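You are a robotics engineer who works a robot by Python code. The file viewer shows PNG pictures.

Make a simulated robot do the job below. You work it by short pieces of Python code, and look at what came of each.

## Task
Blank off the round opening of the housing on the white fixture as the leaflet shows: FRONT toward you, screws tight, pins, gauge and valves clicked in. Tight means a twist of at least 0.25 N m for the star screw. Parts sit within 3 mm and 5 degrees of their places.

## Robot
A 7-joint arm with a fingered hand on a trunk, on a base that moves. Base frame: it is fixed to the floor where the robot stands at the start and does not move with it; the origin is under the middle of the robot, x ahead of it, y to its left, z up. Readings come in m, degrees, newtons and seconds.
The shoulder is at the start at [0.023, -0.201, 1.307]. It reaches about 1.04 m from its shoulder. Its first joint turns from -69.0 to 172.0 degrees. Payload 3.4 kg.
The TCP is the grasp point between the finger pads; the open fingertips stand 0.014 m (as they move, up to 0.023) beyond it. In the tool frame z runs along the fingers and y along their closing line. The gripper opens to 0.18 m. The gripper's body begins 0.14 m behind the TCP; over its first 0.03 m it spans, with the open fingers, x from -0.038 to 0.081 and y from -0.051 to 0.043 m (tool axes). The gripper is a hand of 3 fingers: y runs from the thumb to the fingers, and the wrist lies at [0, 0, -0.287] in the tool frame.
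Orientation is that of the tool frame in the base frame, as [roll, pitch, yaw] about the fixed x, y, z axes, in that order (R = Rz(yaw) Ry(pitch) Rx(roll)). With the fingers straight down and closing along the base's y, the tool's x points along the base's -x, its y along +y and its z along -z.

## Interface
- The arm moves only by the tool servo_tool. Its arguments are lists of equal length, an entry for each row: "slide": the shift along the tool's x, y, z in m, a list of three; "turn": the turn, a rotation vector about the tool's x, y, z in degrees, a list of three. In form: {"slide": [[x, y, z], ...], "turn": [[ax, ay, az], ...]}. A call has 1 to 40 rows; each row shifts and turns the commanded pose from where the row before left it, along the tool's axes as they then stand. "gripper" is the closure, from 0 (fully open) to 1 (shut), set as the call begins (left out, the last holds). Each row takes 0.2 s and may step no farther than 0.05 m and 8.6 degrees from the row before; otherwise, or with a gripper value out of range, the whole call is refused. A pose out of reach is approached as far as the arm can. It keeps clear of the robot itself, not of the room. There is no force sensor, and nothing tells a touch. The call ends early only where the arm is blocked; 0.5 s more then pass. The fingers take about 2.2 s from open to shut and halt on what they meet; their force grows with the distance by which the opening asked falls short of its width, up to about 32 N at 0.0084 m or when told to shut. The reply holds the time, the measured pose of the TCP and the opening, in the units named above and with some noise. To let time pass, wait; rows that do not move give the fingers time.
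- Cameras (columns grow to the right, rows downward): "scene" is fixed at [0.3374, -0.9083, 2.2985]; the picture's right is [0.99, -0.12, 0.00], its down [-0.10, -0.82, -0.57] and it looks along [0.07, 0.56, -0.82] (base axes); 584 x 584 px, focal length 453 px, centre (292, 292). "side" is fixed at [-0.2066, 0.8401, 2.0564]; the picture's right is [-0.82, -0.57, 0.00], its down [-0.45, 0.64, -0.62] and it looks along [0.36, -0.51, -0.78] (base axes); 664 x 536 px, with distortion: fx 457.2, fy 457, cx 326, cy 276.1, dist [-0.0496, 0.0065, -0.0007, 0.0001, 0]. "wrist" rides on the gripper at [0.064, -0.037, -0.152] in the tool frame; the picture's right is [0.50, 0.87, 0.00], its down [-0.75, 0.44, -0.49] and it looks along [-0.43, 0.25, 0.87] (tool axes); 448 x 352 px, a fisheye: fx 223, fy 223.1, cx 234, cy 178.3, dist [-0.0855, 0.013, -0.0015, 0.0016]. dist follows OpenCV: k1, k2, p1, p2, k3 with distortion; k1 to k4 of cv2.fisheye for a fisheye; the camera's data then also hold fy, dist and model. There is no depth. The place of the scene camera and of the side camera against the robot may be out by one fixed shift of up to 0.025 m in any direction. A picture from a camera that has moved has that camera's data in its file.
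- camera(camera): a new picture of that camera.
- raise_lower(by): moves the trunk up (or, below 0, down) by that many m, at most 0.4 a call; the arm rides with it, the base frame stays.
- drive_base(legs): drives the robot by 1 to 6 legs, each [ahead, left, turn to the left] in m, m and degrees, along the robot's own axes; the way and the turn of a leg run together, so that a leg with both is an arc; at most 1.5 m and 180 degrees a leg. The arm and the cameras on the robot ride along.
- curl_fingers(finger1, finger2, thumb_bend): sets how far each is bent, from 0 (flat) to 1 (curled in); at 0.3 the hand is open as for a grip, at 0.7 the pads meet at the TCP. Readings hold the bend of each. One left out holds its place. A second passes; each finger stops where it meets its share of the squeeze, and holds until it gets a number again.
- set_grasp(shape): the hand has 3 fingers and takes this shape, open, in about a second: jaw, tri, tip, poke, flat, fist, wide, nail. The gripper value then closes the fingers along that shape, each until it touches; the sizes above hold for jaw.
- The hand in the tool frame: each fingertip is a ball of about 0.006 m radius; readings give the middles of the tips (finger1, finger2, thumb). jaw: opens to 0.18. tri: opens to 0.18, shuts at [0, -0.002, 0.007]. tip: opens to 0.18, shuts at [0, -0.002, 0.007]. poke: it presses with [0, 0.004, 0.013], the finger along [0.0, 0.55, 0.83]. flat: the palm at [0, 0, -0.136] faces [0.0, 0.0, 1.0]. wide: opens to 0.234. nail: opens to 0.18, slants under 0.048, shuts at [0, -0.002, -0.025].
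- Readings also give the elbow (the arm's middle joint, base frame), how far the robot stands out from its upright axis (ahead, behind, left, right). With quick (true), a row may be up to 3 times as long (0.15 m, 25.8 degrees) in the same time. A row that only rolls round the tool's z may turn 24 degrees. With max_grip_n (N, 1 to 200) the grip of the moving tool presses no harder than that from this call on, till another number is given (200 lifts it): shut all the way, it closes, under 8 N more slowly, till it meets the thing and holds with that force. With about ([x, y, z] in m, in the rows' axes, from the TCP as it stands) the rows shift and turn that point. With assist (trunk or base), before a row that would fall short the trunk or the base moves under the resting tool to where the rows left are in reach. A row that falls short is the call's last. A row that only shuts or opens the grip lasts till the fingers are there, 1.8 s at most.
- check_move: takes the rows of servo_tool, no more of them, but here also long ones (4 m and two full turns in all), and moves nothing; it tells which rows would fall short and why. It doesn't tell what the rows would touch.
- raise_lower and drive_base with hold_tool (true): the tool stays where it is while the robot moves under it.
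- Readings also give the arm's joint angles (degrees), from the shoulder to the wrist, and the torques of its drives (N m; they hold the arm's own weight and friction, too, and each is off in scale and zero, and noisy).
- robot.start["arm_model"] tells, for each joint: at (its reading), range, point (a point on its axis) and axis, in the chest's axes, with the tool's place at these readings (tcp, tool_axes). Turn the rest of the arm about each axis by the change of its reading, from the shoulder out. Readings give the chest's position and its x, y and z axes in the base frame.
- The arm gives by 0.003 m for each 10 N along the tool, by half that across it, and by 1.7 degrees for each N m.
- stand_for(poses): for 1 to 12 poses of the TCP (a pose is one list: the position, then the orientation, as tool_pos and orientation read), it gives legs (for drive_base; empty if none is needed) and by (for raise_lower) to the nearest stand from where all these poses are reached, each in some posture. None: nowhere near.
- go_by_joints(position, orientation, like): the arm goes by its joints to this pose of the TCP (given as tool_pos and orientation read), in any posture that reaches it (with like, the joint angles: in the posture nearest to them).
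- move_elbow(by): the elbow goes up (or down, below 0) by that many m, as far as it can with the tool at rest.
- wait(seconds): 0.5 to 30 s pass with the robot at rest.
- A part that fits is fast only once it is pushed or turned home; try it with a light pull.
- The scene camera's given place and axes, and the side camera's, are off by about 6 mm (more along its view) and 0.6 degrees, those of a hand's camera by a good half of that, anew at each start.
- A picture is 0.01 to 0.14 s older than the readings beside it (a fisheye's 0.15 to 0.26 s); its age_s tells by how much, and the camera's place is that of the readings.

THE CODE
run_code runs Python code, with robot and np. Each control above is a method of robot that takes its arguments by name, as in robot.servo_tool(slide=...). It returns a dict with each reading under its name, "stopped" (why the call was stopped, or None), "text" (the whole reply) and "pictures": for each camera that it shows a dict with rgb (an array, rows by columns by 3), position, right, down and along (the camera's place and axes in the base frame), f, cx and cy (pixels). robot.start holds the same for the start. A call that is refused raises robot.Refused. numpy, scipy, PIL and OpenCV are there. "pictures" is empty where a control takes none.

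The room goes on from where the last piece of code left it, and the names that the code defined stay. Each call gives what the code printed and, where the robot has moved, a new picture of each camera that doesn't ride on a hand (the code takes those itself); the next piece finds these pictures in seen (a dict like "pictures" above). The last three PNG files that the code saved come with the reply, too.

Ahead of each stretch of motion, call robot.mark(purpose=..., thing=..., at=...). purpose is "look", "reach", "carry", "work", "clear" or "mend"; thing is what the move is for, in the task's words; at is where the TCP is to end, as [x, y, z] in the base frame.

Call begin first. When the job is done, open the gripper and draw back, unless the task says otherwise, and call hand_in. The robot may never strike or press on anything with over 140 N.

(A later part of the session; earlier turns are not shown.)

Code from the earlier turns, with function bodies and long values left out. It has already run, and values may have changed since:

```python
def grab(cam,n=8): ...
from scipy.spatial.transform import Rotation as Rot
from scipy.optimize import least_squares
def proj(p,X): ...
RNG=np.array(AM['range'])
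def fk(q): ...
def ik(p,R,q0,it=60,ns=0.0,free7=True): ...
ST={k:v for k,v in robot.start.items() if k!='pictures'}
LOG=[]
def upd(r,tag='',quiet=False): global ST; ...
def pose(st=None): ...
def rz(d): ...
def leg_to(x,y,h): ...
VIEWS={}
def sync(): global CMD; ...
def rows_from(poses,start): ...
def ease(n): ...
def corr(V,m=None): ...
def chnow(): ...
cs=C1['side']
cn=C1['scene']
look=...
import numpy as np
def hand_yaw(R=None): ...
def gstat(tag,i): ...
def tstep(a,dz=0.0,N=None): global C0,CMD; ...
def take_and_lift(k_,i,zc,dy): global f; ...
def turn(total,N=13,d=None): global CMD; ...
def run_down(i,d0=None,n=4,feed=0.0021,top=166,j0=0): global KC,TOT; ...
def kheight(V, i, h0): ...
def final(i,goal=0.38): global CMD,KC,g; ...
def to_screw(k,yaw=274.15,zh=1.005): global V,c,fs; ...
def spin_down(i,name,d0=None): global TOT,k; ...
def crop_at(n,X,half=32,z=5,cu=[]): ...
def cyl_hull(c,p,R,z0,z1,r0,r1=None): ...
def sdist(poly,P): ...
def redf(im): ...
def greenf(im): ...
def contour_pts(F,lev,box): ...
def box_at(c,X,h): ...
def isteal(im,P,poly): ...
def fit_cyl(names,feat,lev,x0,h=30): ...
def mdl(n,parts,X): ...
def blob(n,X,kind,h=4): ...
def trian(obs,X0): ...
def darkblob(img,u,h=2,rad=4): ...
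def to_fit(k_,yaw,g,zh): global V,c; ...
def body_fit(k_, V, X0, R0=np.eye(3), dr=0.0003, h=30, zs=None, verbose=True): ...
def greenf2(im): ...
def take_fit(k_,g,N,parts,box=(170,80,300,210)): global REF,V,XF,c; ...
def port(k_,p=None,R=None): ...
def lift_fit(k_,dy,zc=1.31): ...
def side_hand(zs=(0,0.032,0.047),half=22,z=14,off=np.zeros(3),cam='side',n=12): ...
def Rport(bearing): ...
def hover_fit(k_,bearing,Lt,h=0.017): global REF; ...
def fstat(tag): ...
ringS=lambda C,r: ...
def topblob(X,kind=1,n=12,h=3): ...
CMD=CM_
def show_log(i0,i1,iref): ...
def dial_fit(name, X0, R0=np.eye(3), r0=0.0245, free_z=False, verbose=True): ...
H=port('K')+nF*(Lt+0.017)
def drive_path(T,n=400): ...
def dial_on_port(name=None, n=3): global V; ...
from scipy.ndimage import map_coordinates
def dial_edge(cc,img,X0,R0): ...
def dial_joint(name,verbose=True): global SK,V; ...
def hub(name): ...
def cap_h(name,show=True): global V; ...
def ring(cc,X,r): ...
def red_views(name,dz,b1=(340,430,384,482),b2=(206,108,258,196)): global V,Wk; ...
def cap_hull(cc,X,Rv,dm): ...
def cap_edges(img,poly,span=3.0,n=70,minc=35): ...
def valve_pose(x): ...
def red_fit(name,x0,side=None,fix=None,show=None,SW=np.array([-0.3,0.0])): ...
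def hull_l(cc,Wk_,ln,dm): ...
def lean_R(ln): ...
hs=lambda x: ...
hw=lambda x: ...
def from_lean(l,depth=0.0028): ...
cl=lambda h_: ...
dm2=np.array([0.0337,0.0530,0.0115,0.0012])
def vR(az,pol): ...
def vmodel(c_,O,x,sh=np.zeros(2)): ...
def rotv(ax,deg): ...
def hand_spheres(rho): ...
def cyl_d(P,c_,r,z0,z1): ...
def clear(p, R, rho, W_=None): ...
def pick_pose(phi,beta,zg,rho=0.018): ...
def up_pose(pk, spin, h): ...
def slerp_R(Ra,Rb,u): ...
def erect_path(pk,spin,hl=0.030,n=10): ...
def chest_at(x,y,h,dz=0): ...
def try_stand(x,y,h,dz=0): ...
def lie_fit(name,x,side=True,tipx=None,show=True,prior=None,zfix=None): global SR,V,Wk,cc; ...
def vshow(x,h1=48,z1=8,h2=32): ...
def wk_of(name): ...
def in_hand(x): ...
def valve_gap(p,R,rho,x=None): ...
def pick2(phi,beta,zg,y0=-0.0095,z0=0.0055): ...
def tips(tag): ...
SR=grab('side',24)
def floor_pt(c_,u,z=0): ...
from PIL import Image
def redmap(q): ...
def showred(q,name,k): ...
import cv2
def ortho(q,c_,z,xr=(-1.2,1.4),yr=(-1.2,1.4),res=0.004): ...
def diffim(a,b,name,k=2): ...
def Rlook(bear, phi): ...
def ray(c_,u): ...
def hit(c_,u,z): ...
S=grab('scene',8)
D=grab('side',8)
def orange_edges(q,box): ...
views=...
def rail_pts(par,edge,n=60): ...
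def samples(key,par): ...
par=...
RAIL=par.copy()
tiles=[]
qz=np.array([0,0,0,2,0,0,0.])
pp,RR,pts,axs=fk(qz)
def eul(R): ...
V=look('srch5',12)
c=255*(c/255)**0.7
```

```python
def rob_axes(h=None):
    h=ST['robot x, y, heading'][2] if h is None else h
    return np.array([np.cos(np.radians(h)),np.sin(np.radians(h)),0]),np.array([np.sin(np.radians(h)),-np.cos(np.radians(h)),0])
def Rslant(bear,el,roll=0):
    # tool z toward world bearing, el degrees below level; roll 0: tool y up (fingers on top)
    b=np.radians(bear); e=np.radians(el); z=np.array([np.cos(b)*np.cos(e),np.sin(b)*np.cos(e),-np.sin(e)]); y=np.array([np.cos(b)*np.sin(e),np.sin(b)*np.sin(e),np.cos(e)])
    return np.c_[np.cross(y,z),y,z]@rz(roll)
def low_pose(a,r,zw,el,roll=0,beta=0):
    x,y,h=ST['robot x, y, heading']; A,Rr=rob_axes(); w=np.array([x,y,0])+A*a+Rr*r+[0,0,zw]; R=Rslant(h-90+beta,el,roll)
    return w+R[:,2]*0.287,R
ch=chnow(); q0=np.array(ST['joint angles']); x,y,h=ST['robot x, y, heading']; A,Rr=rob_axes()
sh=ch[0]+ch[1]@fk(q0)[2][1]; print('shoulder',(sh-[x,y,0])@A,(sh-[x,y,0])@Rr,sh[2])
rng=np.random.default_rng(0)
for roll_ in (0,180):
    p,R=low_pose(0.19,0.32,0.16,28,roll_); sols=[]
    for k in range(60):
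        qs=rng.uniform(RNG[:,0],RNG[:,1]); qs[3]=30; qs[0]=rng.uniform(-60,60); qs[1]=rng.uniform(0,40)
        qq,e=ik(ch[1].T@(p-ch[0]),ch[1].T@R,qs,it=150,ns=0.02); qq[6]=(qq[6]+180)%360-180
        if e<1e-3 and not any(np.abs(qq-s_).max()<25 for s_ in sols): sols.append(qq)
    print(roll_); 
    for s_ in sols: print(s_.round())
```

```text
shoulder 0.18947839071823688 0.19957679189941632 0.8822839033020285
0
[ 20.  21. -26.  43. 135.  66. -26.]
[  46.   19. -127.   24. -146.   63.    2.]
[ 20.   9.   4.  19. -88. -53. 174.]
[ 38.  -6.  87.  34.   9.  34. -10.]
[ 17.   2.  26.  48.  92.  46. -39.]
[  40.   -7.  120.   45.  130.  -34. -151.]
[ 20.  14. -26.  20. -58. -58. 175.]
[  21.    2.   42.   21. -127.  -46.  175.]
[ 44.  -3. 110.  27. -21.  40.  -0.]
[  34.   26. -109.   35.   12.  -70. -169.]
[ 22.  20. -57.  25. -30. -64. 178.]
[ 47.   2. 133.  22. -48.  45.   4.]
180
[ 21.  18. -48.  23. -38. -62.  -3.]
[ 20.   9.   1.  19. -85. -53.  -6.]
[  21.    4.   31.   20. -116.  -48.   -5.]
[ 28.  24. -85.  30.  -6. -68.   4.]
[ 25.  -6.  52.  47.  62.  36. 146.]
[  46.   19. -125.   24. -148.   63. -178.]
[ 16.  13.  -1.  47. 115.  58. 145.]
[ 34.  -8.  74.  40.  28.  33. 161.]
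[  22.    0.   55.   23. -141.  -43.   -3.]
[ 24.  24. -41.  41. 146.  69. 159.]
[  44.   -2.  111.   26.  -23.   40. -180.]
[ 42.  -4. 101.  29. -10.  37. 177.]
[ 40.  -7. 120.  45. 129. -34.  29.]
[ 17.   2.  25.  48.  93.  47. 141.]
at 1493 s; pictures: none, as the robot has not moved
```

```python
sync()
def chk(ps,start=None):
    sl,tu=rows_from(ps,CMD if start is None else start)
    return robot.check_move(slide=sl,turn=tu)['text'].split('\nfingertips')[0]
def wrist_path(p1,R1,start,n=None,step=0.04,ang=8.0):
    # the wrist centre goes straight while the hand turns
    p0,R0=start; w0=p0-R0[:,2]*0.287; w1=p1-R1[:,2]*0.287; m=n or 2
    while True:
        out=[]
        for u in ease(m):
            R=slerp_R(R0,R1,u); out.append((w0*(1-u)+w1*u+R[:,2]*0.287,R))
        al=[start]+out
        if max(np.linalg.norm(a[0]-b[0]) for a,b in zip(al,al[1:]))<=step and max(np.degrees(Rot.from_matrix(a[1].T@b[1]).magnitude()) for a,b in zip(al,al[1:]))<=ang: return out
        m+=1
for r in (0.26,0.29,0.32,0.36):
    for zw in (0.14,0.145,0.15,0.155,0.16,0.17):
        p1,R1=low_pose(0.19,0.36,0.22,28,0); p,R=low_pose(0.19,r,zw,24,0)
        ps=wrist_path(p1,R1,CMD); ps+=wrist_path(p,R,ps[-1],step=0.02)
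        print(r,zw,len(ps),chk(ps)[:210])
```

```text
0.26 0.14 19 would fall short: row 6, 7, 8, 9, 11, 15, 16, 17, 18, 19 (row 6: joint 5, 7 at its end (1 is at the shoulder); short by 0.008 m and 4.0 degrees; another posture of the arm reaches the last pose; with assist the
0.26 0.145 19 would fall short: row 6, 7, 8, 9, 11, 15, 16, 17, 18, 19 (row 6: joint 5, 7 at its end (1 is at the shoulder); short by 0.008 m and 4.0 degrees; another posture of the arm reaches the last pose; with assist the
0.26 0.15 19 would fall short: row 6, 7, 8, 9, 11, 15, 16, 17, 18, 19 (row 6: joint 5, 7 at its end (1 is at the shoulder); short by 0.008 m and 4.0 degrees; another posture of the arm reaches the last pose; with assist the
0.26 0.155 19 would fall short: row 6, 7, 8, 9, 11, 15, 16, 17, 18, 19 (row 6: joint 5, 7 at its end (1 is at the shoulder); short by 0.008 m and 4.0 degrees; another posture of the arm reaches the last pose; with assist the
0.26 0.16 19 would fall short: row 6, 7, 8, 9, 11, 15, 16, 17, 18, 19 (row 6: joint 5, 7 at its end (1 is at the shoulder); short by 0.008 m and 4.0 degrees; another posture of the arm reaches the last pose; with assist the
0.26 0.17 18 would fall short: row 6, 7, 8, 9, 11, 14, 15, 16, 17, 18 (row 6: joint 5, 7 at its end (1 is at the shoulder); short by 0.008 m and 4.0 degrees; another posture of the arm reaches the last pose; with assist the
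0.29 0.14 18 would fall short: row 6, 7, 8, 9, 11, 15, 16, 17, 18 (row 6: joint 5, 7 at its end (1 is at the shoulder); short by 0.008 m and 4.0 degrees; another posture of the arm reaches the last pose; with assist the rob
0.29 0.145 18 would fall short: row 6, 7, 8, 9, 11, 15, 16, 17, 18 (row 6: joint 5, 7 at its end (1 is at the shoulder); short by 0.008 m and 4.0 degrees; another posture of the arm reaches the last pose; with assist the rob
0.29 0.15 18 would fall short: row 6, 7, 8, 9, 11, 15, 16, 17, 18 (row 6: joint 5, 7 at its end (1 is at the shoulder); short by 0.008 m and 4.0 degrees; another posture of the arm reaches the last pose; with assist the rob
0.29 0.155 17 would fall short: row 6, 7, 8, 9, 11, 15, 16, 17 (row 6: joint 5, 7 at its end (1 is at the shoulder); short by 0.008 m and 4.0 degrees; another posture of the arm reaches the last pose; with assist the robot l
0.29 0.16 17 would fall short: row 6, 7, 8, 9, 11, 15, 16, 17 (row 6: joint 5, 7 at its end (1 is at the shoulder); short by 0.008 m and 4.0 degrees; another posture of the arm reaches the last pose; with assist the robot l
0.29 0.17 17 would fall short: row 6, 7, 8, 9, 11, 15, 16, 17 (row 6: joint 5, 7 at its end (1 is at the shoulder); short by 0.008 m and 4.0 degrees; another posture of the arm reaches the last pose; with assist the robot l
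0.32 0.14 17 would fall short: row 6, 7, 8, 9, 11 (row 6: joint 5, 7 at its end (1 is at the shoulder); short by 0.008 m and 4.0 degrees; another posture of the arm reaches the last pose; with assist the robot looks for a p
0.32 0.145 17 would fall short: row 6, 7, 8, 9, 11 (row 6: joint 5, 7 at its end (1 is at the shoulder); short by 0.008 m and 4.0 degrees; another posture of the arm reaches the last pose; with assist the robot looks for a p
0.32 0.15 17 would fall short: row 6, 7, 8, 9, 11 (row 6: joint 5, 7 at its end (1 is at the shoulder); short by 0.008 m and 4.0 degrees; another posture of the arm reaches the last pose; with assist the robot looks for a p
0.32 0.155 16 would fall short: row 6, 7, 8, 9, 11 (row 6: joint 5, 7 at its end (1 is at the shoulder); short by 0.008 m and 4.0 degrees; another posture of the arm reaches the last pose; with assist the robot looks for a p
0.32 0.16 16 would fall short: row 6, 7, 8, 9, 11 (row 6: joint 5, 7 at its end (1 is at the shoulder); short by 0.008 m and 4.0 degrees; another posture of the arm reaches the last pose; with assist the robot looks for a p
0.32 0.17 16 would fall short: row 6, 7, 8, 9, 11, 16 (row 6: joint 5, 7 at its end (1 is at the shoulder); short by 0.008 m and 4.0 degrees; another posture of the arm reaches the last pose; with assist the robot looks for
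0.36 0.14 17 would fall short: row 6, 7, 8, 9, 11 (row 6: joint 5, 7 at its end (1 is at the shoulder); short by 0.008 m and 4.0 degrees; no clear posture reaches the last pose from here; it does with the tool turned by [-2
0.36 0.145 16 would fall short: row 6, 7, 8, 9, 11 (row 6: joint 5, 7 at its end (1 is at the shoulder); short by 0.008 m and 4.0 degrees; another posture of the arm reaches the last pose; with assist the robot looks for a p
0.36 0.15 16 would fall short: row 6, 7, 8, 9, 11 (row 6: joint 5, 7 at its end (1 is at the shoulder); short by 0.008 m and 4.0 degrees; another posture of the arm reaches the last pose; with assist the robot looks for a p
0.36 0.155 16 would fall short: row 6, 7, 8, 9, 11 (row 6: joint 5, 7 at its end (1 is at the shoulder); short by 0.008 m and 4.0 degrees; another posture of the arm reaches the last pose; with assist the robot looks for a p
0.36 0.16 16 would fall short: row 6, 7, 8, 9, 11 (row 6: joint 5, 7 at its end (1 is at the shoulder); short by 0.008 m and 4.0 degrees; another posture of the arm reaches the last pose; with assist the robot looks for a p
0.36 0.17 14 would fall short: row 6, 7, 8, 9, 11 (row 6: joint 5, 7 at its end (1 is at the shoulder); short by 0.008 m and 4.0 degrees; another posture of the arm reaches the last pose; with assist the robot looks for a p
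at 1493 s; pictures: scene, side
```

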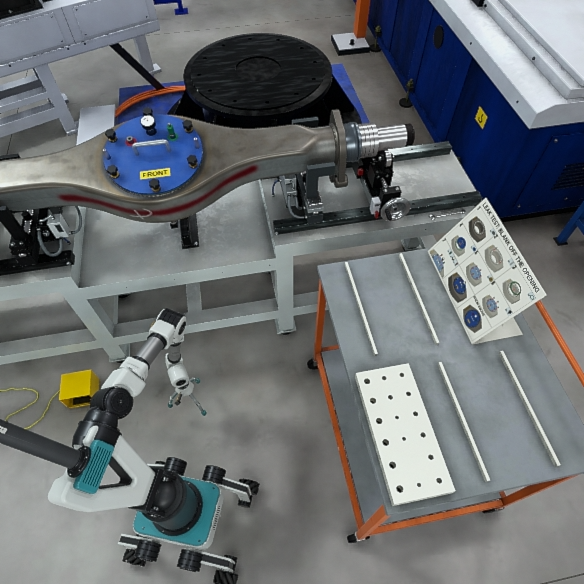

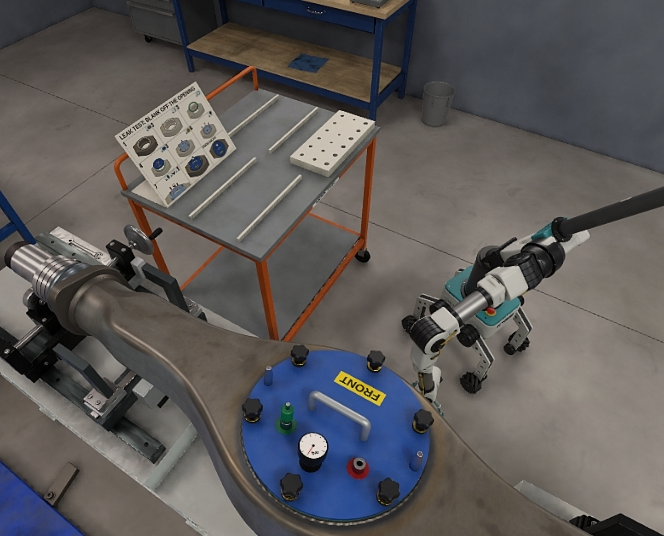

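```python
def Dsw(q4,q5):
    pp,RR,pts,axs=fk(np.array([0,0,0,q4,q5,0,0.])); return np.linalg.norm(pp-RR[:,2]*0.287-pts[1])
for q5 in range(-160,161,20):
    print(q5,[round(Dsw(q4,q5),4) for q4 in (2,6,10,15,20,25,30)])
Dd=VIEWS.get('x')
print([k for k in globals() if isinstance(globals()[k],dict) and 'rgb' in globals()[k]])
```

```text
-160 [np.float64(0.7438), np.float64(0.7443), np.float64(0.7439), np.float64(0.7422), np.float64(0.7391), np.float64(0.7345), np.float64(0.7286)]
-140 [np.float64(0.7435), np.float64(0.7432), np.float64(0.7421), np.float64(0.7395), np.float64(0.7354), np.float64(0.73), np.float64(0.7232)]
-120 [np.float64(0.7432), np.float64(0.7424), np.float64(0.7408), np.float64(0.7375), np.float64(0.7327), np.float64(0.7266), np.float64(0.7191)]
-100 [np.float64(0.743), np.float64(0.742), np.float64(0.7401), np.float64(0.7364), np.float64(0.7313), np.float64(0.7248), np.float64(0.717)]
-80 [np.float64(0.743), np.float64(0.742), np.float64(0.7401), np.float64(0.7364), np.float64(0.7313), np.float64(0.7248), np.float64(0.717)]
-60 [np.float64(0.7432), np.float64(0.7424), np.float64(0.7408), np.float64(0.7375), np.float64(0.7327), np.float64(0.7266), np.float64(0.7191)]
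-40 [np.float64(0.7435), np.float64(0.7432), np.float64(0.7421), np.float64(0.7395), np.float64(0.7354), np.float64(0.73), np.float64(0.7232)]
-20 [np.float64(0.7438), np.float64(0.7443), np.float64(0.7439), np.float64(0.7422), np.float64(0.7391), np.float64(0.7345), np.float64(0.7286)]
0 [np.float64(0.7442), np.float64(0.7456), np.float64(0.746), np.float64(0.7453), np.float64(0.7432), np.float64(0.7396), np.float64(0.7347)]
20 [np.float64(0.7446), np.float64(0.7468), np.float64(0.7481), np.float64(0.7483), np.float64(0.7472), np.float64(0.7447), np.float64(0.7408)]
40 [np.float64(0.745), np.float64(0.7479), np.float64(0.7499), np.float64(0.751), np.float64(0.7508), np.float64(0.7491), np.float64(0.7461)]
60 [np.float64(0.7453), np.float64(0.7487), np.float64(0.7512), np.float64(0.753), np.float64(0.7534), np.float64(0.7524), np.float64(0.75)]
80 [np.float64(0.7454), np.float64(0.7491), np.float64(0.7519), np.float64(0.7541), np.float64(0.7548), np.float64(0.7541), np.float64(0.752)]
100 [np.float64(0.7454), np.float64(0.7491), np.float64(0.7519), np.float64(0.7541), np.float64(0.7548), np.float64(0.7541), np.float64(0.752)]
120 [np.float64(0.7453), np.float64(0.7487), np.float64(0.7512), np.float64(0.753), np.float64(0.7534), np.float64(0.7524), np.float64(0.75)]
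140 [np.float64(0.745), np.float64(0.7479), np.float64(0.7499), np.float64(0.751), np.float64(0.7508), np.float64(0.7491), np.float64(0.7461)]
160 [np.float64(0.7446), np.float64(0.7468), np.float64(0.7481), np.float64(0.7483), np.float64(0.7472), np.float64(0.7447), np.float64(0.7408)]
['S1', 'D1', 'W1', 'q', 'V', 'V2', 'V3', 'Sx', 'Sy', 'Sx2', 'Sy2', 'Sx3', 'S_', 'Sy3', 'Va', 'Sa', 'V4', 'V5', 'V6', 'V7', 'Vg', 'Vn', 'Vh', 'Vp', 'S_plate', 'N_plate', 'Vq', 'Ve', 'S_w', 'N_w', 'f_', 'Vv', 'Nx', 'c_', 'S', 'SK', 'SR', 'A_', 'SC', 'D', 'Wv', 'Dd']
at 1493 s; pictures: none, as the robot has not moved
```

```python
p1,R1=low_pose(0.19,0.38,0.27,26,0)
qC,e=ik(ch[1].T@(p1-ch[0]),ch[1].T@R1,np.array([17,2,26,60,92,46,-39.]),it=200,ns=0.0); print(qC.round(),e,p1.round(3))
robot.mark(purpose='mend',thing='fallen red valve',at=list(map(float,p1)))
upd(robot.set_grasp(shape='flat'),'flat')
try:
    upd(robot.go_by_joints(position=list(map(float,p1)),orientation=list(map(float,eul(R1))),like=list(map(float,qC))),'slant'); sync()
    V=look('srch6',6); Image.fromarray(V['rgb']).resize((896,704),Image.LANCZOS).save('w.png')
except robot.Refused as e: print('refused',e)
```

```text
[  3.  -2.  36.  84. 113.  41. -70.] 2.6759094115248887e-12 [-0.055  0.103  0.144]
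[flat] t=1494.0 stop=None pos=[-0.0697, -0.0285, 0.1462] ori=[-179.9, -0.1, -140.0] w=0.0 base=[-0.0699, -0.5627, 162.1]
    q=[-6.8, 77.9, -39.0, 90.0, -135.3, 13.3, -111.3] tau=[-2.54, 12.76, -0.45, 1.97, -0.19, 0.11, 0.24] chestz=0.8923
    tips=[[-0.0002, 0.0087, 0.0204], [-0.0046, -0.0012, 0.0205], [-0.0001, 0.0726, -0.0138]] bend=[0.67, 0.67, 0.0]
[slant] t=1500.4 stop=None pos=[-0.0553, 0.102, 0.1451] ori=[116.1, 0.0, 162.3] w=0.0 base=[-0.0699, -0.5627, 162.1]
    q=[2.2, -2.6, 35.8, 84.7, 113.2, 41.4, -70.6] tau=[-6.41, 3.1, 1.19, 7.07, -0.72, 0.28, 0.21] chestz=0.8927
    tips=[[-0.0017, 0.0075, 0.0205], [-0.0009, -0.0032, 0.02], [0.0005, 0.079, -0.0198]] bend=[0.68, 0.69, 0.0]
at 1501 s; pictures: scene, side, w.png
```

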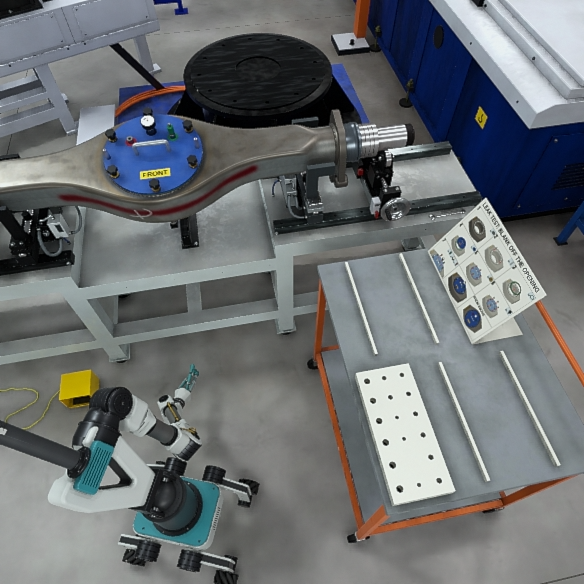

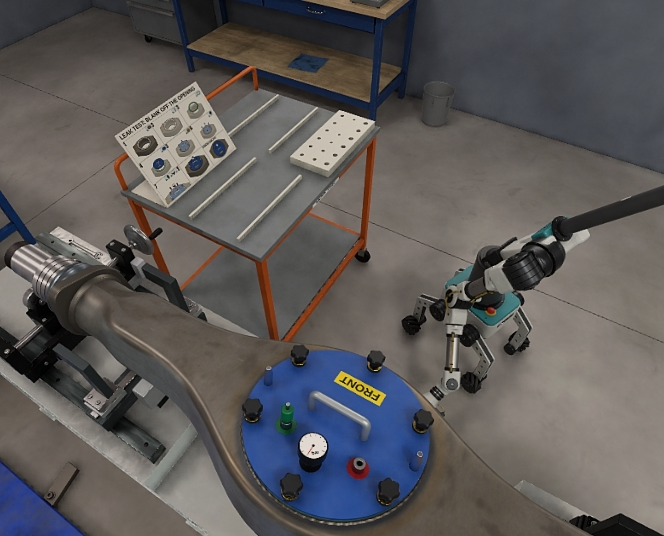

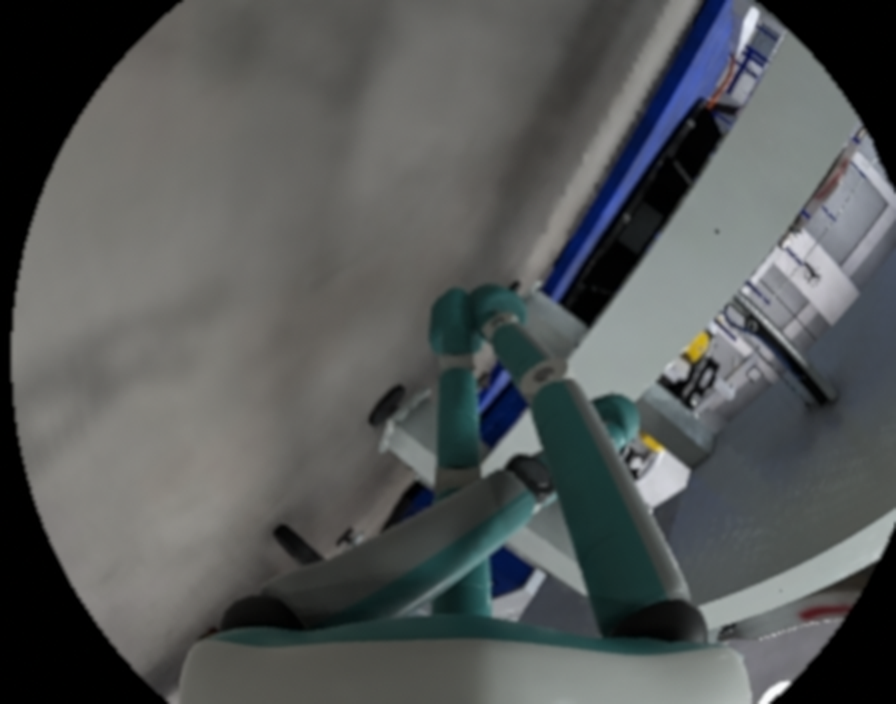

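```python
A_,Rr_=rob_axes(94.1); b=np.array([0.53,-0.15,0])-0.19*A_-0.66*Rr_; print(b,leg_to(b[0],b[1],94.1))
robot.mark(purpose='mend',thing='fallen red valve',at=[0.51,-0.15,0.145])
upd(robot.drive_base(legs=[leg_to(b[0],b[1],94.1)]),'to cart'); sync()
V=look('uc1',12); Image.fromarray((255*(V['f32']/255)**0.7).astype(np.uint8)).resize((1344,1056),Image.LANCZOS).save('w.png')
```

```text
[-0.1147 -0.3867  0.    ] [0.17632627722046718, -0.07780838899289509, -68.0]
[to cart] t=1504.2 stop=None pos=[0.5035, -0.149, 0.1444] ori=[116.1, 0.1, 94.4] w=0.0 base=[-0.1131, -0.3825, 94.2]
    q=[2.2, -2.5, 35.8, 84.7, 113.2, 41.4, -70.6] tau=[-5.85, 2.16, 1.22, 6.96, -0.75, 0.4, 0.24] chestz=0.8941
    tips=[[-0.0017, 0.0075, 0.0205], [-0.0009, -0.0032, 0.02], [0.0005, 0.079, -0.0198]] bend=[0.68, 0.69, 0.0]
at 1505 s; pictures: scene, side, w.png
```

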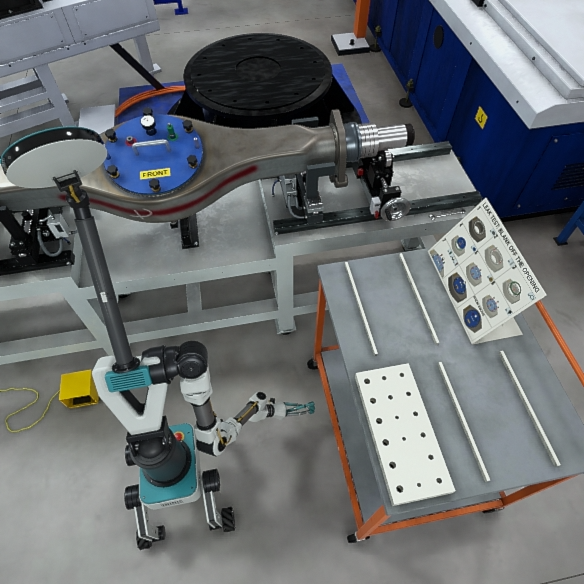

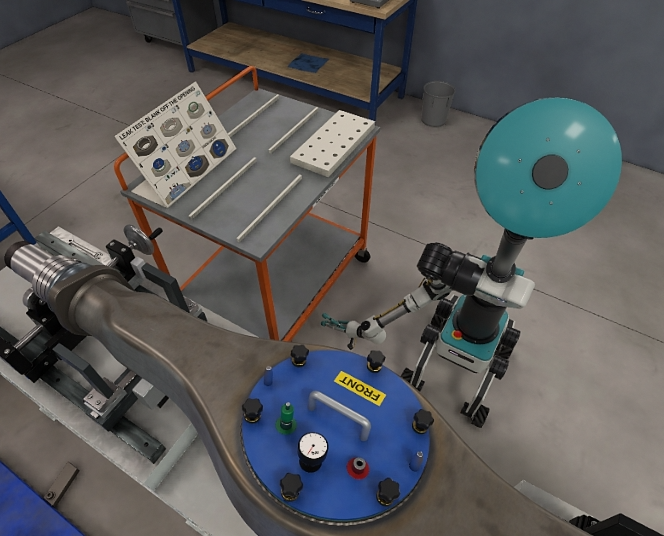

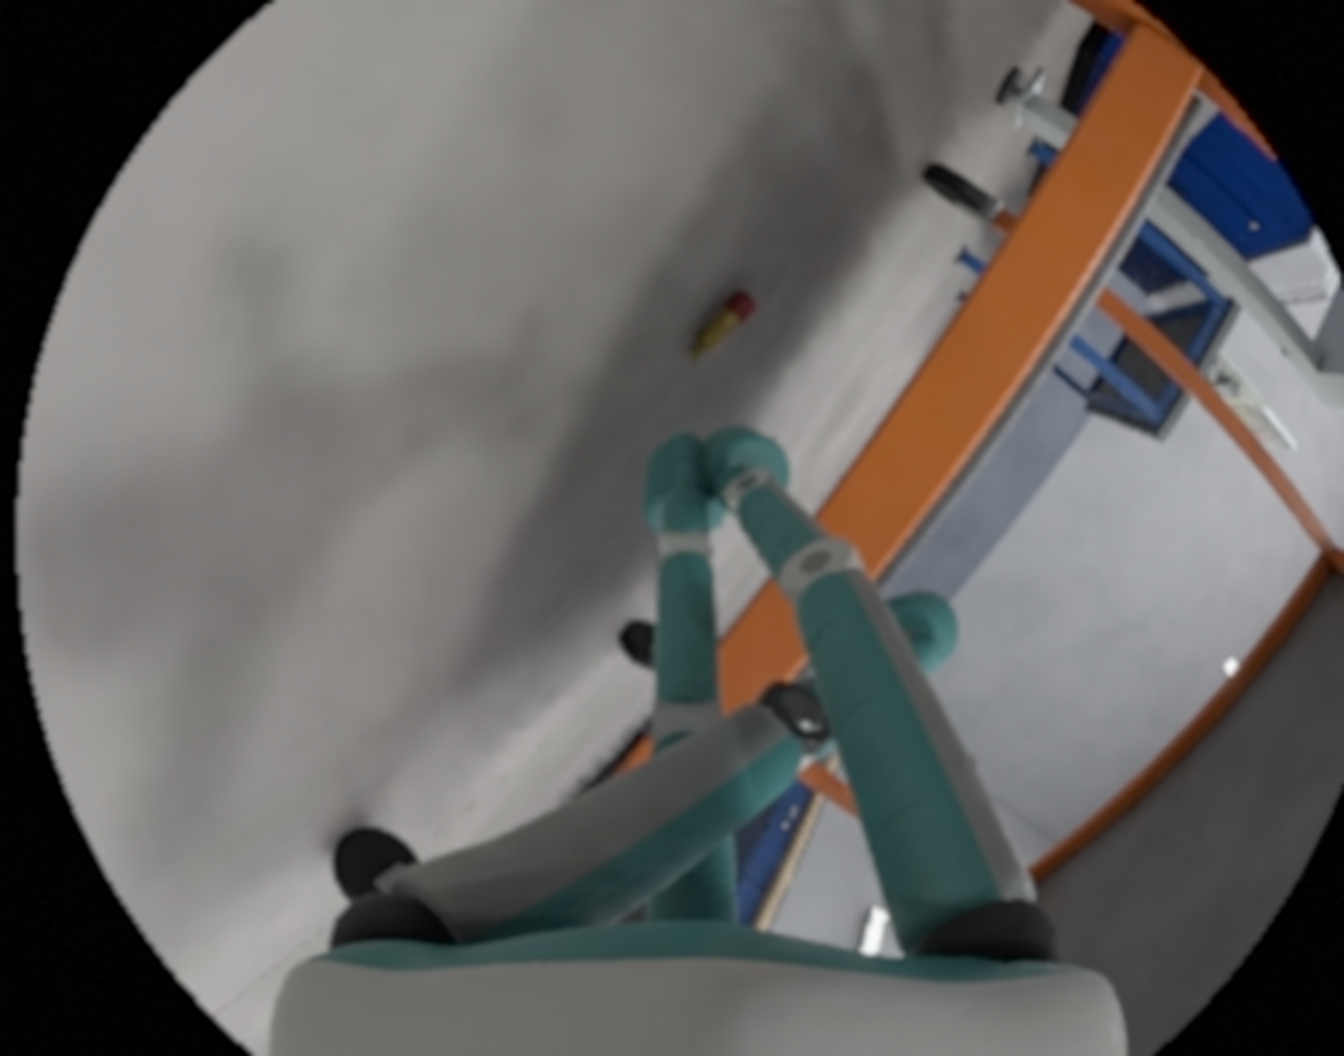

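```python
c=V['f32'][85:130,220:265]; c=np.clip(255*(c/140)**0.8,0,255)
Image.fromarray(c.astype(np.uint8)).resize((900,900),Image.BICUBIC).save('w.png')
for u,z in [((246.3,101.5),0.011),((231.5,118.5),0.009)]: print(u,hit(V,u,z).round(4))
print(V['position'])
views['u1']=(V,V)
```

```text
(246.3, 101.5) [ 0.8485 -0.1209  0.011 ]
(231.5, 118.5) [ 0.8322 -0.1729  0.009 ]
[ 0.3467 -0.0976  0.1775]
at 1505 s; pictures: w.png
```

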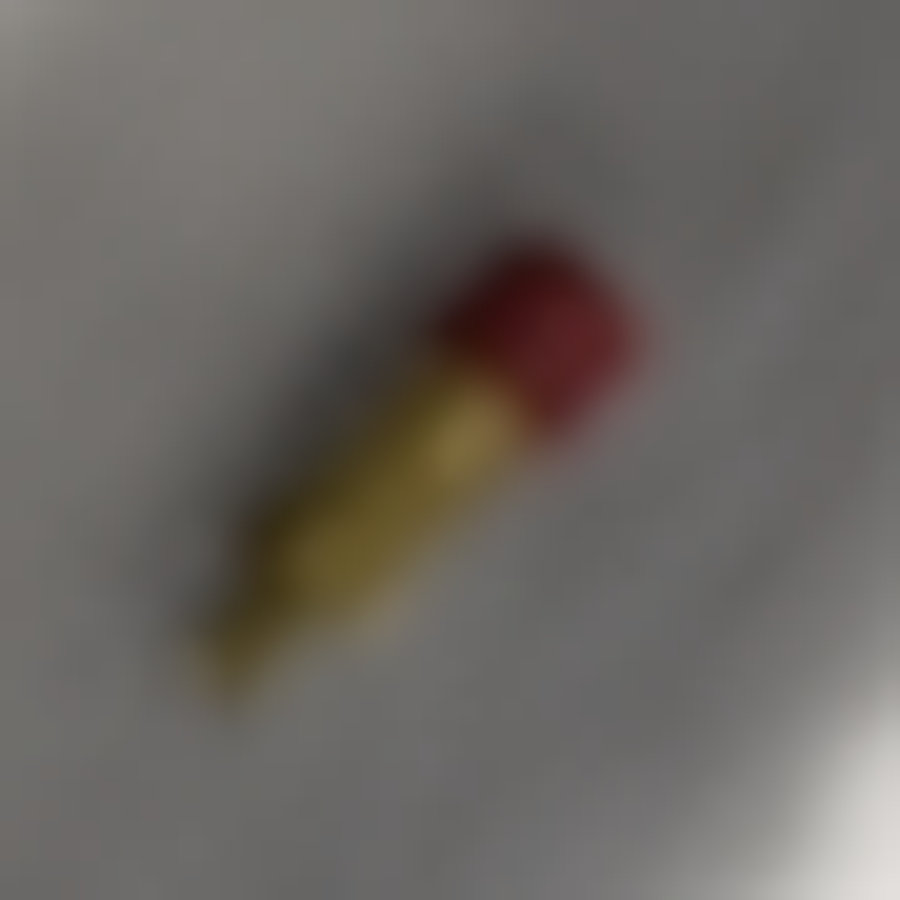

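```python
def arm_world(st):
    c0=np.array(st['chest position']); Ax=np.array(st['chest axes']).T; pp,RR,pts,axs=fk(np.array(st['joint angles']))
    return c0+Ax@pp,Ax@RR,c0+pts@Ax.T,axs@Ax.T
def circ(c,ax,r,n=48):
    a=np.cross(ax,[0.3,0.2,1.0]); a/=np.linalg.norm(a); b=np.cross(ax,a); t=np.linspace(0,2*np.pi,n)
    return c+r*(np.cos(t)[:,None]*a+np.sin(t)[:,None]*b)
def wrist_overlay(q,c_,k=4,half=110):
    st=q['r'] if 'joint angles' in q['r'] else q['st']
    pp,RR,pts,axs=arm_world(st); p_,R_=pose(st); w=p_-R_[:,2]*0.287; a6=axs[5]
    u0=proj(c_,w)[0].round().astype(int); x0=max(u0[0]-half,0); y0=max(u0[1]-half,0)
    im=cv2.resize(q['rgb'][y0:y0+2*half,x0:x0+2*half],None,fx=k,fy=k,interpolation=cv2.INTER_CUBIC)
    def pl(P,col):
        u=(proj(c_,P)-[x0,y0]+0.5)*k; cv2.polylines(im,[u.round().astype(np.int32)],False,col,1,cv2.LINE_AA)
    s=np.sign((pts[4]-w)@a6)
    for d in (-0.04,0.0,0.035,0.068,0.10): pl(circ(w+a6*s*d,a6,0.04),(255,0,0) if d else (255,255,0))
    for d in (-0.04,0.05,0.1): pl(circ(w+R_[:,2]*d,R_[:,2],0.035),(0,255,0))
    return im
print([ (k,list(globals()[k].keys())) for k in ('SR','SK','SC')][0])
tiles=[]
for k in ('SR','SK','SC','Sy3'):
    q=globals()[k]
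    try:
        if q['rgb'].shape[1]==664: tiles.append(wrist_overlay(q,cs))
    except Exception as e: print(k,e)
H=max(t.shape[0] for t in tiles); Image.fromarray(np.hstack([np.pad(t,((0,H-t.shape[0]),(0,0),(0,0))) for t in tiles[:2]])).save('d.png')
S=grab('scene',12); D=grab('side',12)
Image.fromarray(np.hstack([wrist_overlay(S,cn,8,55),wrist_overlay(D,cs,8,55)])).save('s.png')
```

```text
('SR', ['position', 'right', 'down', 'along', 'f', 'cx', 'cy', 'fy', 'dist', 'model', 'age_s', 'rgb', 'f32', 'r'])
SR 'st'
SK 'st'
Traceback (most recent call last):
  File "code426", line 25, in <module>
    H=max(t.shape[0] for t in tiles); Image.fromarray(np.hstack([np.pad(t,((0,H-t.shape[0]),(0,0),(0,0))) for t in tiles[:2]])).save('d.png')
ValueError: max() iterable argument is empty
at 1505 s; pictures: none, as the robot has not moved
```

```python
SR['st']=VIEWS['R_at']['st']
Image.fromarray(wrist_overlay(SR,cs,4,130)).save('d.png')
S=grab('scene',12); D=grab('side',12); S['st']=dict(ST); D['st']=dict(ST)
Image.fromarray(np.hstack([wrist_overlay(S,cn,8,55),wrist_overlay(D,cs,8,55)])).save('s.png')
```

```text
at 1505 s; pictures: d.png, s.png
```

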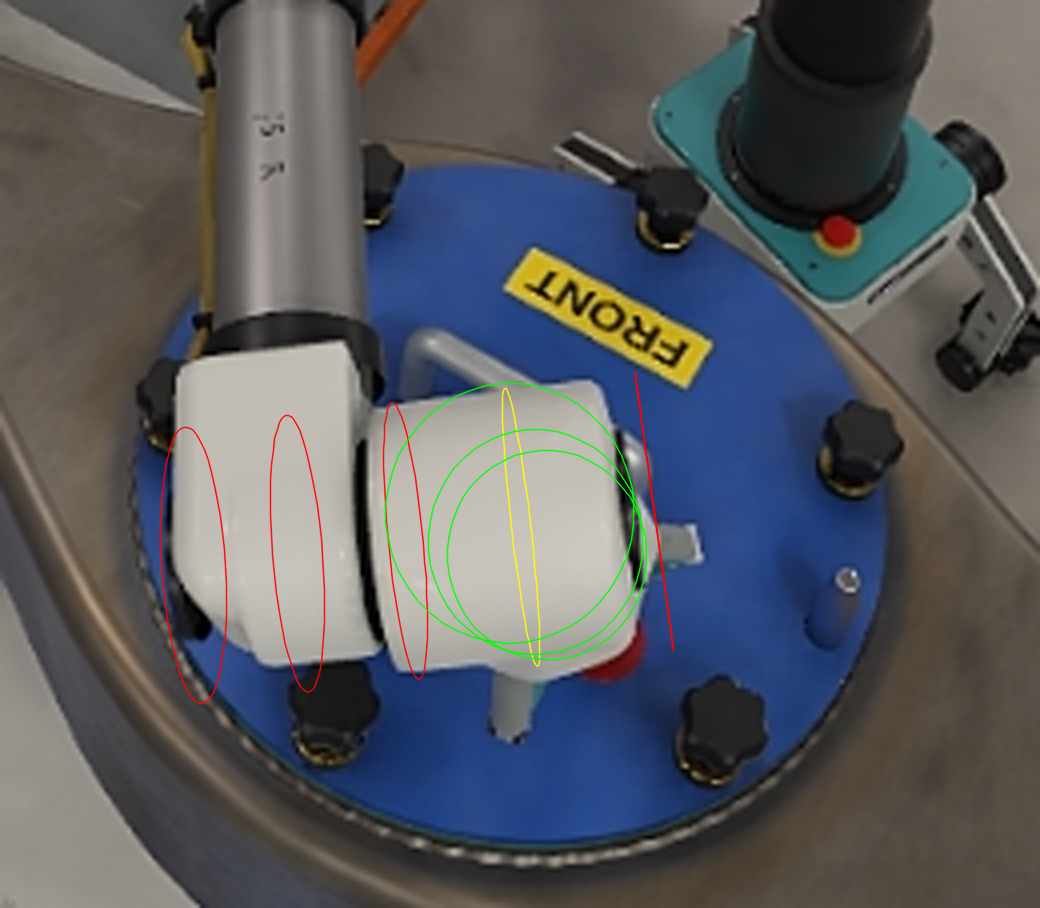

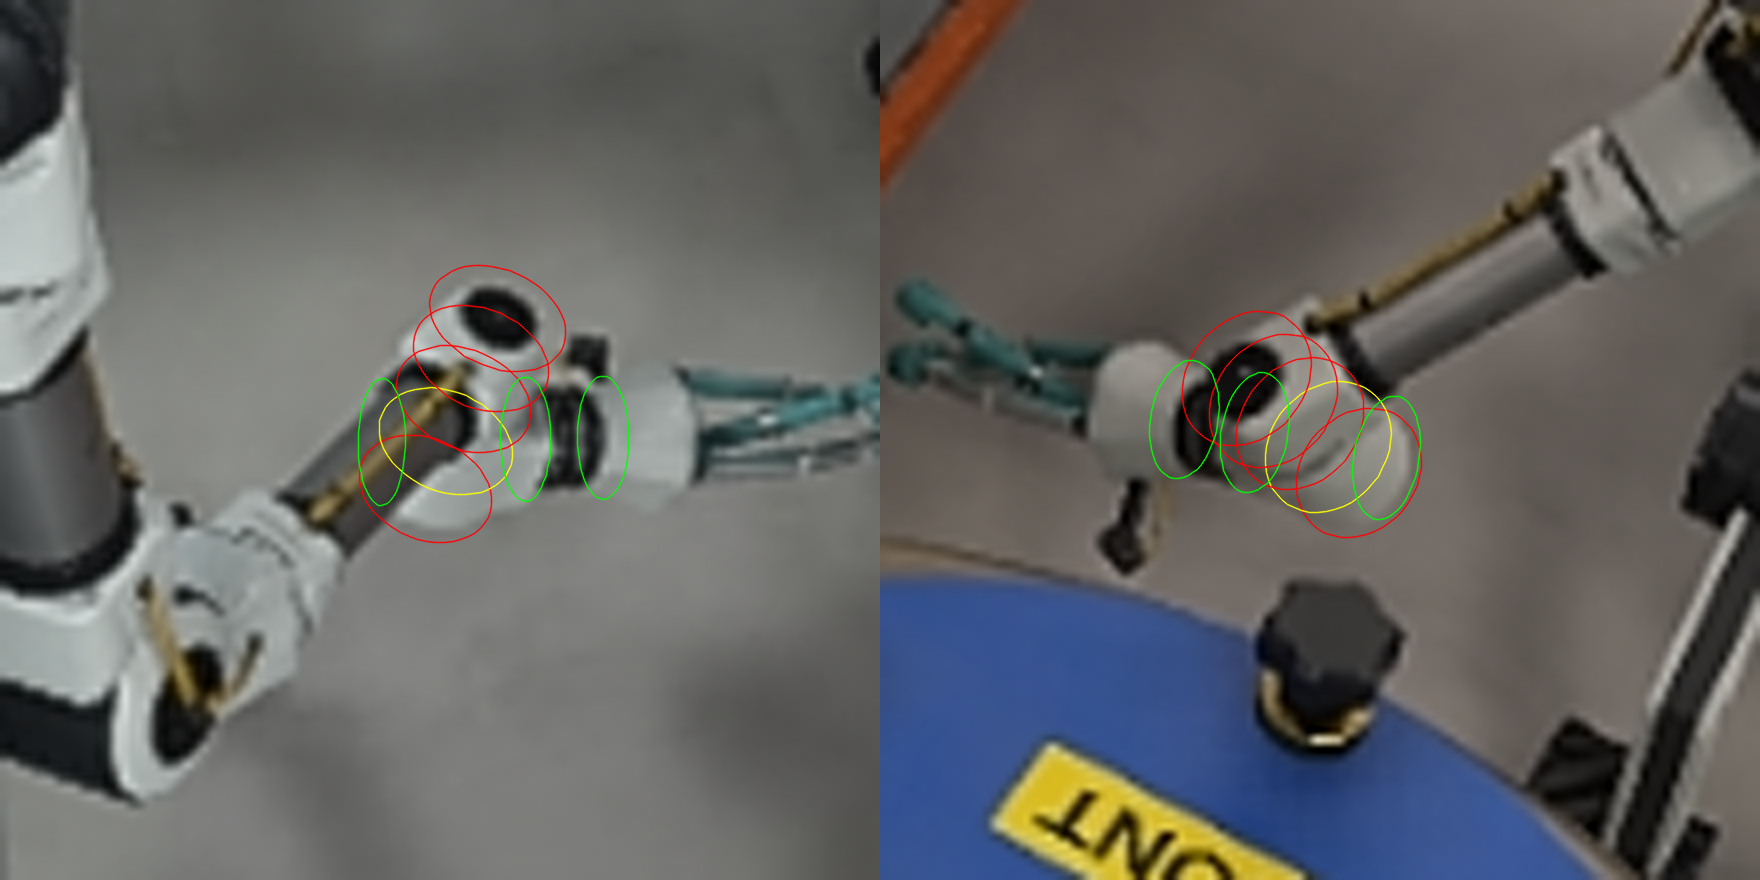

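```python
def floor_valve(x,dz=0):
    # x: shoulder x,y, azimuth (rad) of the axis toward the cap
    pit=np.radians(3.0); v=np.array([np.cos(x[2])*np.cos(pit),np.sin(x[2])*np.cos(pit),np.sin(pit)]); a=np.cross([0,0,1.],v); a/=np.linalg.norm(a)
    return np.array([x[0],x[1],0.0093+dz]),np.c_[a,np.cross(v,a),v]
def vmasks(c_,X,Rv,box,k=6):
    x0,y0,x1,y1=box; cap=np.zeros(((y1-y0)*k,(x1-x0)*k),np.uint8); br=cap.copy()
    def fill(m,P,val=255): cv2.fillConvexPoly(m,np.round(((P-[x0,y0]+0.5)*k-0.5)*16).astype(np.int32),val,cv2.LINE_AA,4)
    capP=cap_hull(c_,X,Rv,dm2); parts=[cyl_hull(c_,X,Rv,0.008,0.0337,0.0080),cyl_hull(c_,X,Rv,0,0.008,0.0097),cyl_hull(c_,X,Rv,-0.013,0,0.0042)]
    fill(cap,capP)
    for P in parts: fill(br,P)
    cap=cap.astype(np.float32)/255; br=br.astype(np.float32)/255
    if (c_['position']-(X+Rv[:,2]*0.0337))@Rv[:,2]<0: cap=cap*(1-br)
    else: br=br*(1-cap)
    return [cv2.resize(m,(x1-x0,y1-y0),interpolation=cv2.INTER_AREA) for m in (cap,br)]
def teal_mask(f): return cv2.dilate((((f[...,1]-f[...,0])>12)&((f[...,2]-f[...,0])>8)).astype(np.uint8),np.ones((5,5),np.uint8))>0
def fv_fit(names,x0,free_dz=False,show=True,sig=1.0):
    dat=[]
    for nme in names:
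        Vv=VIEWS[nme]; c_=corr(Vv); X,Rv=floor_valve(x0); u=proj(c_,X+Rv[:,2]*np.array([[-0.03],[0.07]])); pad=int(0.022*223/np.linalg.norm(X-c_['position']))+4
        box=(max(int(u[:,0].min())-pad,0),max(int(u[:,1].min())-pad,0),min(int(u[:,0].max())+pad,448),min(int(u[:,1].max())+pad,352))
        f=Vv['f32'][box[1]:box[3],box[0]:box[2]]; sm=f.sum(2)+40
        dat.append((c_,box,np.stack([(f[...,0]-f[...,1])/sm,(f[...,1]-f[...,2])/sm],-1),(~teal_mask(f))&(f.sum(2)>25),f))
    def res(x):
        X,Rv=floor_valve(x,x[3] if free_dz else 0); r=[]
        for c_,box,Y,ok,f in dat:
            M=[cv2.GaussianBlur(m,(0,0),sig) for m in vmasks(c_,X,Rv,box)]; B=np.c_[M[0][ok],M[1][ok],np.ones(ok.sum())]
            r.append((B@np.linalg.lstsq(B,Y[ok],rcond=None)[0]-Y[ok]).ravel())
        return np.concatenate(r)
    x=np.r_[x0[:3],0] if free_dz else np.array(x0[:3],float); sc=np.array([0.001,0.001,0.03,0.001])[:len(x)]
    def jc(y):
        return np.array([(res((y+e*0.4)*sc)-res((y-e*0.4)*sc))/0.8 for e in np.eye(len(y))]).T
    s=least_squares(lambda y:res(y*sc),x/sc,jac=jc,max_nfev=40); x=s.x*sc
    X,Rv=floor_valve(x,x[3] if free_dz else 0)
    print(names,'shoulder',X.round(4),'az',np.degrees(x[2]).round(1),'n: tip,hex,cap',[round(float(ndep(X+Rv[:,2]*s_))*1e3,1) for s_ in (-0.013,0.004,0.043)],'cost',round(s.cost,4))
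    if show:
        T=[]
        for c_,box,Y,ok,f in dat:
            k=max(1,int(640/max(f.shape[:2]))); im=cv2.resize(np.clip(255*(f/170)**0.8,0,255).astype(np.uint8),None,fx=k,fy=k,interpolation=cv2.INTER_CUBIC)
            for P in [cap_hull(c_,X,Rv,dm2),cyl_hull(c_,X,Rv,0.008,0.0337,0.0080),cyl_hull(c_,X,Rv,0,0.008,0.0097),cyl_hull(c_,X,Rv,-0.013,0,0.0042)]:
                cv2.polylines(im,[((P-box[:2]+0.5)*k).round().astype(np.int32)],True,(0,255,255),1,cv2.LINE_AA)
            T.append(np.pad(im,((0,640-im.shape[0]),(0,4),(0,0))))
        Image.fromarray(np.hstack(T)).save('v.png')
    return x
def ndep(P):
    al=np.radians(RAIL[1]); return (np.array(P)[...,:2]-[RAIL[0],-0.13])@np.array([np.cos(al),np.sin(al)])
xv=np.array([0.836,-0.161,np.radians(72)])
xv=fv_fit(['uc1'],xv); fv_fit(['uc1'],xv,True,False); fv_fit(['srch4'],xv,False,False); fv_fit(['uc1','srch4'],xv,True,True)
# rail edges in the near view
c_=corr(V); o=orange_edges(V,None)
for nm,pts in (('bottom',[(1035,190),(960,315),(880,430),(825,505)]),('top',[(1180,95),(1080,275),(980,430),(890,560)])):
    out=[]
    for u in pts:
        u=np.array(u)/3-0.33; nn=np.array([0.83,0.56]); s_=np.arange(-4,4.01,0.1); P=u+s_[:,None]*nn; v=map_coordinates(o,[P[:,1],P[:,0]],order=1); j=np.argmin(abs(v-0.5*(v[:5].mean()+v[-5:].mean()))); d=ray(c_,P[j])
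        t=-ndep(c_['position'])/(ndep(c_['position']+d)-ndep(c_['position'])); out.append((c_['position']+t*d).round(4).tolist())
    print(nm,out)
```

```text
['uc1'] shoulder [ 0.8447 -0.1597  0.0093] az 63.9 n: tip,hex,cap [240.3, 248.9, 268.5] cost 0.0694
['uc1'] shoulder [ 0.8593 -0.1604  0.0044] az 63.7 n: tip,hex,cap [254.9, 263.5, 283.2] cost 0.0571
['srch4'] shoulder [ 0.8361 -0.1593  0.0093] az 63.8 n: tip,hex,cap [231.8, 240.4, 260.1] cost 0.0147
['uc1', 'srch4'] shoulder [ 0.8407 -0.1595  0.0102] az 63.6 n: tip,hex,cap [236.4, 245.0, 264.8] cost 0.1076
bottom [[0.5856, 0.0016, 0.1694], [0.5901, -0.0613, 0.1712], [0.5941, -0.1167, 0.1715], [0.5968, -0.1541, 0.1715]]
top [[0.579, 0.0932, 0.203], [0.5869, -0.0169, 0.2029], [0.5923, -0.0924, 0.2046], [0.5969, -0.1555, 0.2057]]
at 1505 s; pictures: v.png
```

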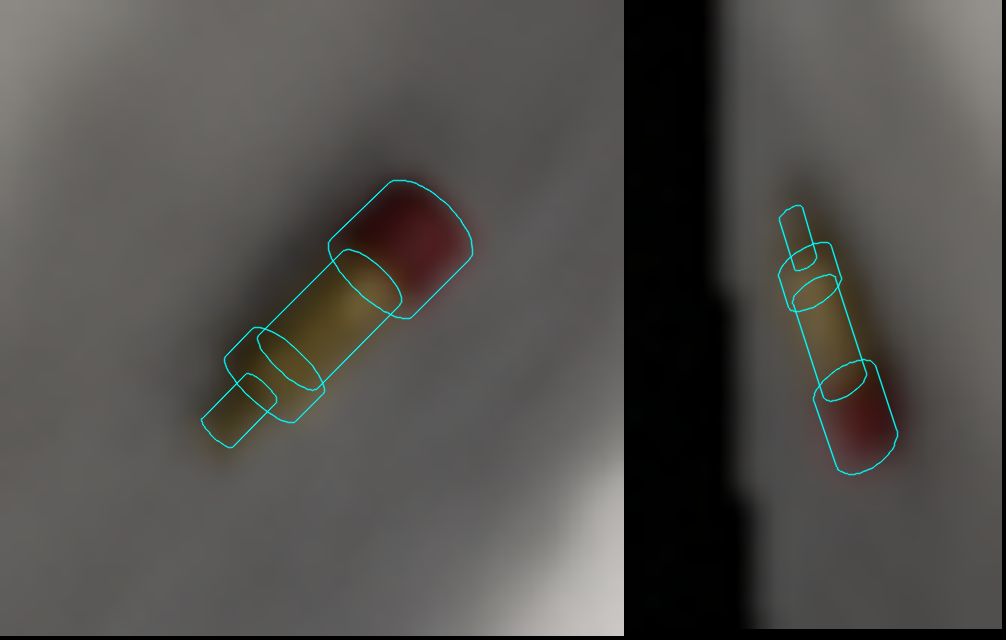

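```python
from scipy.optimize import minimize
x,y,h=ST['robot x, y, heading']; Qh=rz(-h); c0,A0=chnow(); CHR=(Qh@(c0-[x,y,0]),Qh@A0)   # chest in the robot's frame (x ahead, y left)
TT=np.linspace(0,2*np.pi,24,endpoint=False)
def ringp(c,a,b,r): return c+r*(np.cos(TT)[:,None]*a+np.sin(TT)[:,None]*b)
def wrist_parts(q,ch_):
    pp,RR,pts,axs=fk(q); p=ch_[0]+ch_[1]@pp; R=ch_[1]@RR; pts=ch_[0]+pts@ch_[1].T; axs=axs@ch_[1].T
    z=R[:,2]; w=p-z*0.287; a6=axs[5]*np.sign((pts[4]-w)@axs[5]); up=-axs[4]; b=np.cross(a6,z); f=np.cross(a6,up)
    P={}
    P['body']=np.vstack([ringp(w+a6*d,z,b,0.041) for d in (-0.030,0.04)]+[ringp(w+z*0.05,a6,b,0.038)])
    P['fore']=np.vstack([ringp(w+a6*d,up,f,r_) for d,r_ in ((0.042,0.036),(0.085,0.036),(0.10,0.025))]+[w+a6*d+up*0.06+f*s_*0.036 for d in (0.045,0.098) for s_ in (-1,1)])
    P['tube']=np.vstack([ringp(w+a6*0.068+up*d,a6,f,0.029) for d in (0.06,0.2)])
    P['palm']=np.vstack([ringp(w+z*d,a6,b,0.046) for d in (0.088,0.147)])
    P['flange']=np.vstack([ringp(w+z*d,a6,b,0.033) for d in (0.05,0.088)])
    return p,R,w,pts,P
from scipy.spatial import ConvexHull
def gap2d(P2,box):
    # distance between the hull of points and a box (n0,n1,z0,z1); negative when they overlap
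    Hh=ConvexHull(P2); C=np.array([[box[0],box[2]],[box[0],box[3]],[box[1],box[2]],[box[1],box[3]]])
    d1=((C@Hh.equations[:,:2].T+Hh.equations[:,2]).min(0)).max()
    d2=max(box[0]-P2[:,0].max(),P2[:,0].min()-box[1],box[2]-P2[:,1].max(),P2[:,1].min()-box[3])
    return max(d1,d2)
def rail_gaps(P,nvec,n0):
    return {k:gap2d(np.c_[v[:,:2]@nvec-n0,v[:,2]],(0,0.5,0.170,0.205)) for k,v in P.items()}
TIPF=np.array([0,0,0.0205])
def opt_reach(q0,rmin=0.30,marg=0.004,tipz=0.012,tip=TIPF,fixq5=None):
    def ev(v):
        q=np.r_[v[:6]*30,q0[6]]; p,R,w,pts,P=wrist_parts(q,CHR); g=np.radians(v[7]*30); nvec=np.array([np.sin(g),-np.cos(g)])
        return q,p,R,w,pts,P,nvec,v[6]*0.1
    def obj(v):
        q,p,R,w,pts,P,nvec,n0=ev(v); return -((p+R@tip)[:2]@nvec-n0)*100
    def con(v):
        q,p,R,w,pts,P,nvec,n0=ev(v); g=rail_gaps(P,nvec,n0)
        return np.array([x_-marg for x_ in g.values()]+[-w[1]-rmin,tipz-(p+R@tip)[2],(p+R@tip)[2]-0.006,n0-pts[1][:2]@nvec-0.12])*100
    bd=[(RNG[i,0]/30+0.1,RNG[i,1]/30-0.1) for i in range(6)]+[(0,6),(-0.6,0.6)]
    if fixq5 is not None: bd[4]=(fixq5/30-1e-3,fixq5/30+1e-3)
    s=minimize(obj,np.r_[np.array(q0[:6])/30,3.7,0],constraints=[{'type':'ineq','fun':con}],bounds=bd,method='SLSQP',options={'maxiter':200,'ftol':1e-6})
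    q,p,R,w,pts,P,nvec,n0=ev(s.x); z=R[:,2]
    print('reach',round(-s.fun*10,1),'q',q.round(),'w',w.round(3),'n_w',round(w[:2]@nvec-n0,3),'el',np.degrees(np.arcsin(-z[2])).round(1),'beta',np.degrees(np.arctan2(z[0],-z[1])).round(1),'gamma',round(s.x[7]*30,1),{k:round(v*1e3) for k,v in rail_gaps(P,nvec,n0).items()},s.success)
    return q,s.x
for q0 in ([25,5,20,22,92,55,-30],[35,0,87,20,9,50,-10],[24,15,-41,20,146,69,0],[40,0,120,22,100,-50,-151],[28,20,-110,20,20,-68,4],[20,9,4,10,-88,-53,174],[40,15,-127,10,-146,63,2]):
    opt_reach(np.array(q0,float))
```

```text
reach 238.6 q [ 29.   9. -17.  17.  90.  58. -30.] w [ 0.164 -0.3    0.138] n_w -0.041 el 24.1 beta 23.5 gamma 18.0 {'body': 4, 'fore': 9, 'tube': 21, 'palm': 26, 'flange': 23} True
reach 238.6 q [ 29.   9. -17.  17.  90.  58. -10.] w [ 0.164 -0.3    0.138] n_w -0.041 el 24.1 beta 23.6 gamma 18.0 {'body': 4, 'fore': 9, 'tube': 21, 'palm': 26, 'flange': 23} True
reach 238.7 q [ 29.   9. -17.  17.  90.  58.   0.] w [ 0.164 -0.3    0.138] n_w -0.041 el 24.1 beta 23.6 gamma 18.0 {'body': 4, 'fore': 8, 'tube': 21, 'palm': 26, 'flange': 23} True
reach 434.8 q [ 167.  144. -144.   38. -111.   48. -151.] w [ 0.026 -0.687  0.412] n_w 0.401 el 77.8 beta -76.8 gamma -18.0 {'body': 150, 'fore': 181, 'tube': 239, 'palm': 54, 'flange': 114} False
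reach 238.0 q [  37.   11. -144.   16.   73.  -61.    4.] w [ 0.208 -0.3    0.138] n_w -0.04 el 24.2 beta -24.6 gamma -18.0 {'body': 4, 'fore': 8, 'tube': 19, 'palm': 26, 'flange': 22} True
reach 76.4 q [ 48.  20.  76.  18.  35.   4. 174.] w [ 0.315 -0.529  0.227] n_w -0.116 el 45.7 beta 19.1 gamma -7.4 {'body': 56, 'fore': 82, 'tube': 160, 'palm': 4, 'flange': 35} False
reach 224.1 q [  40.    9. -129.    7. -161.   59.    2.] w [ 0.179 -0.3    0.148] n_w -0.052 el 26.2 beta 19.7 gamma 18.0 {'body': 4, 'fore': 18, 'tube': 29, 'palm': 20, 'flange': 15} True
at 1505 s; pictures: none, as the robot has not moved
```

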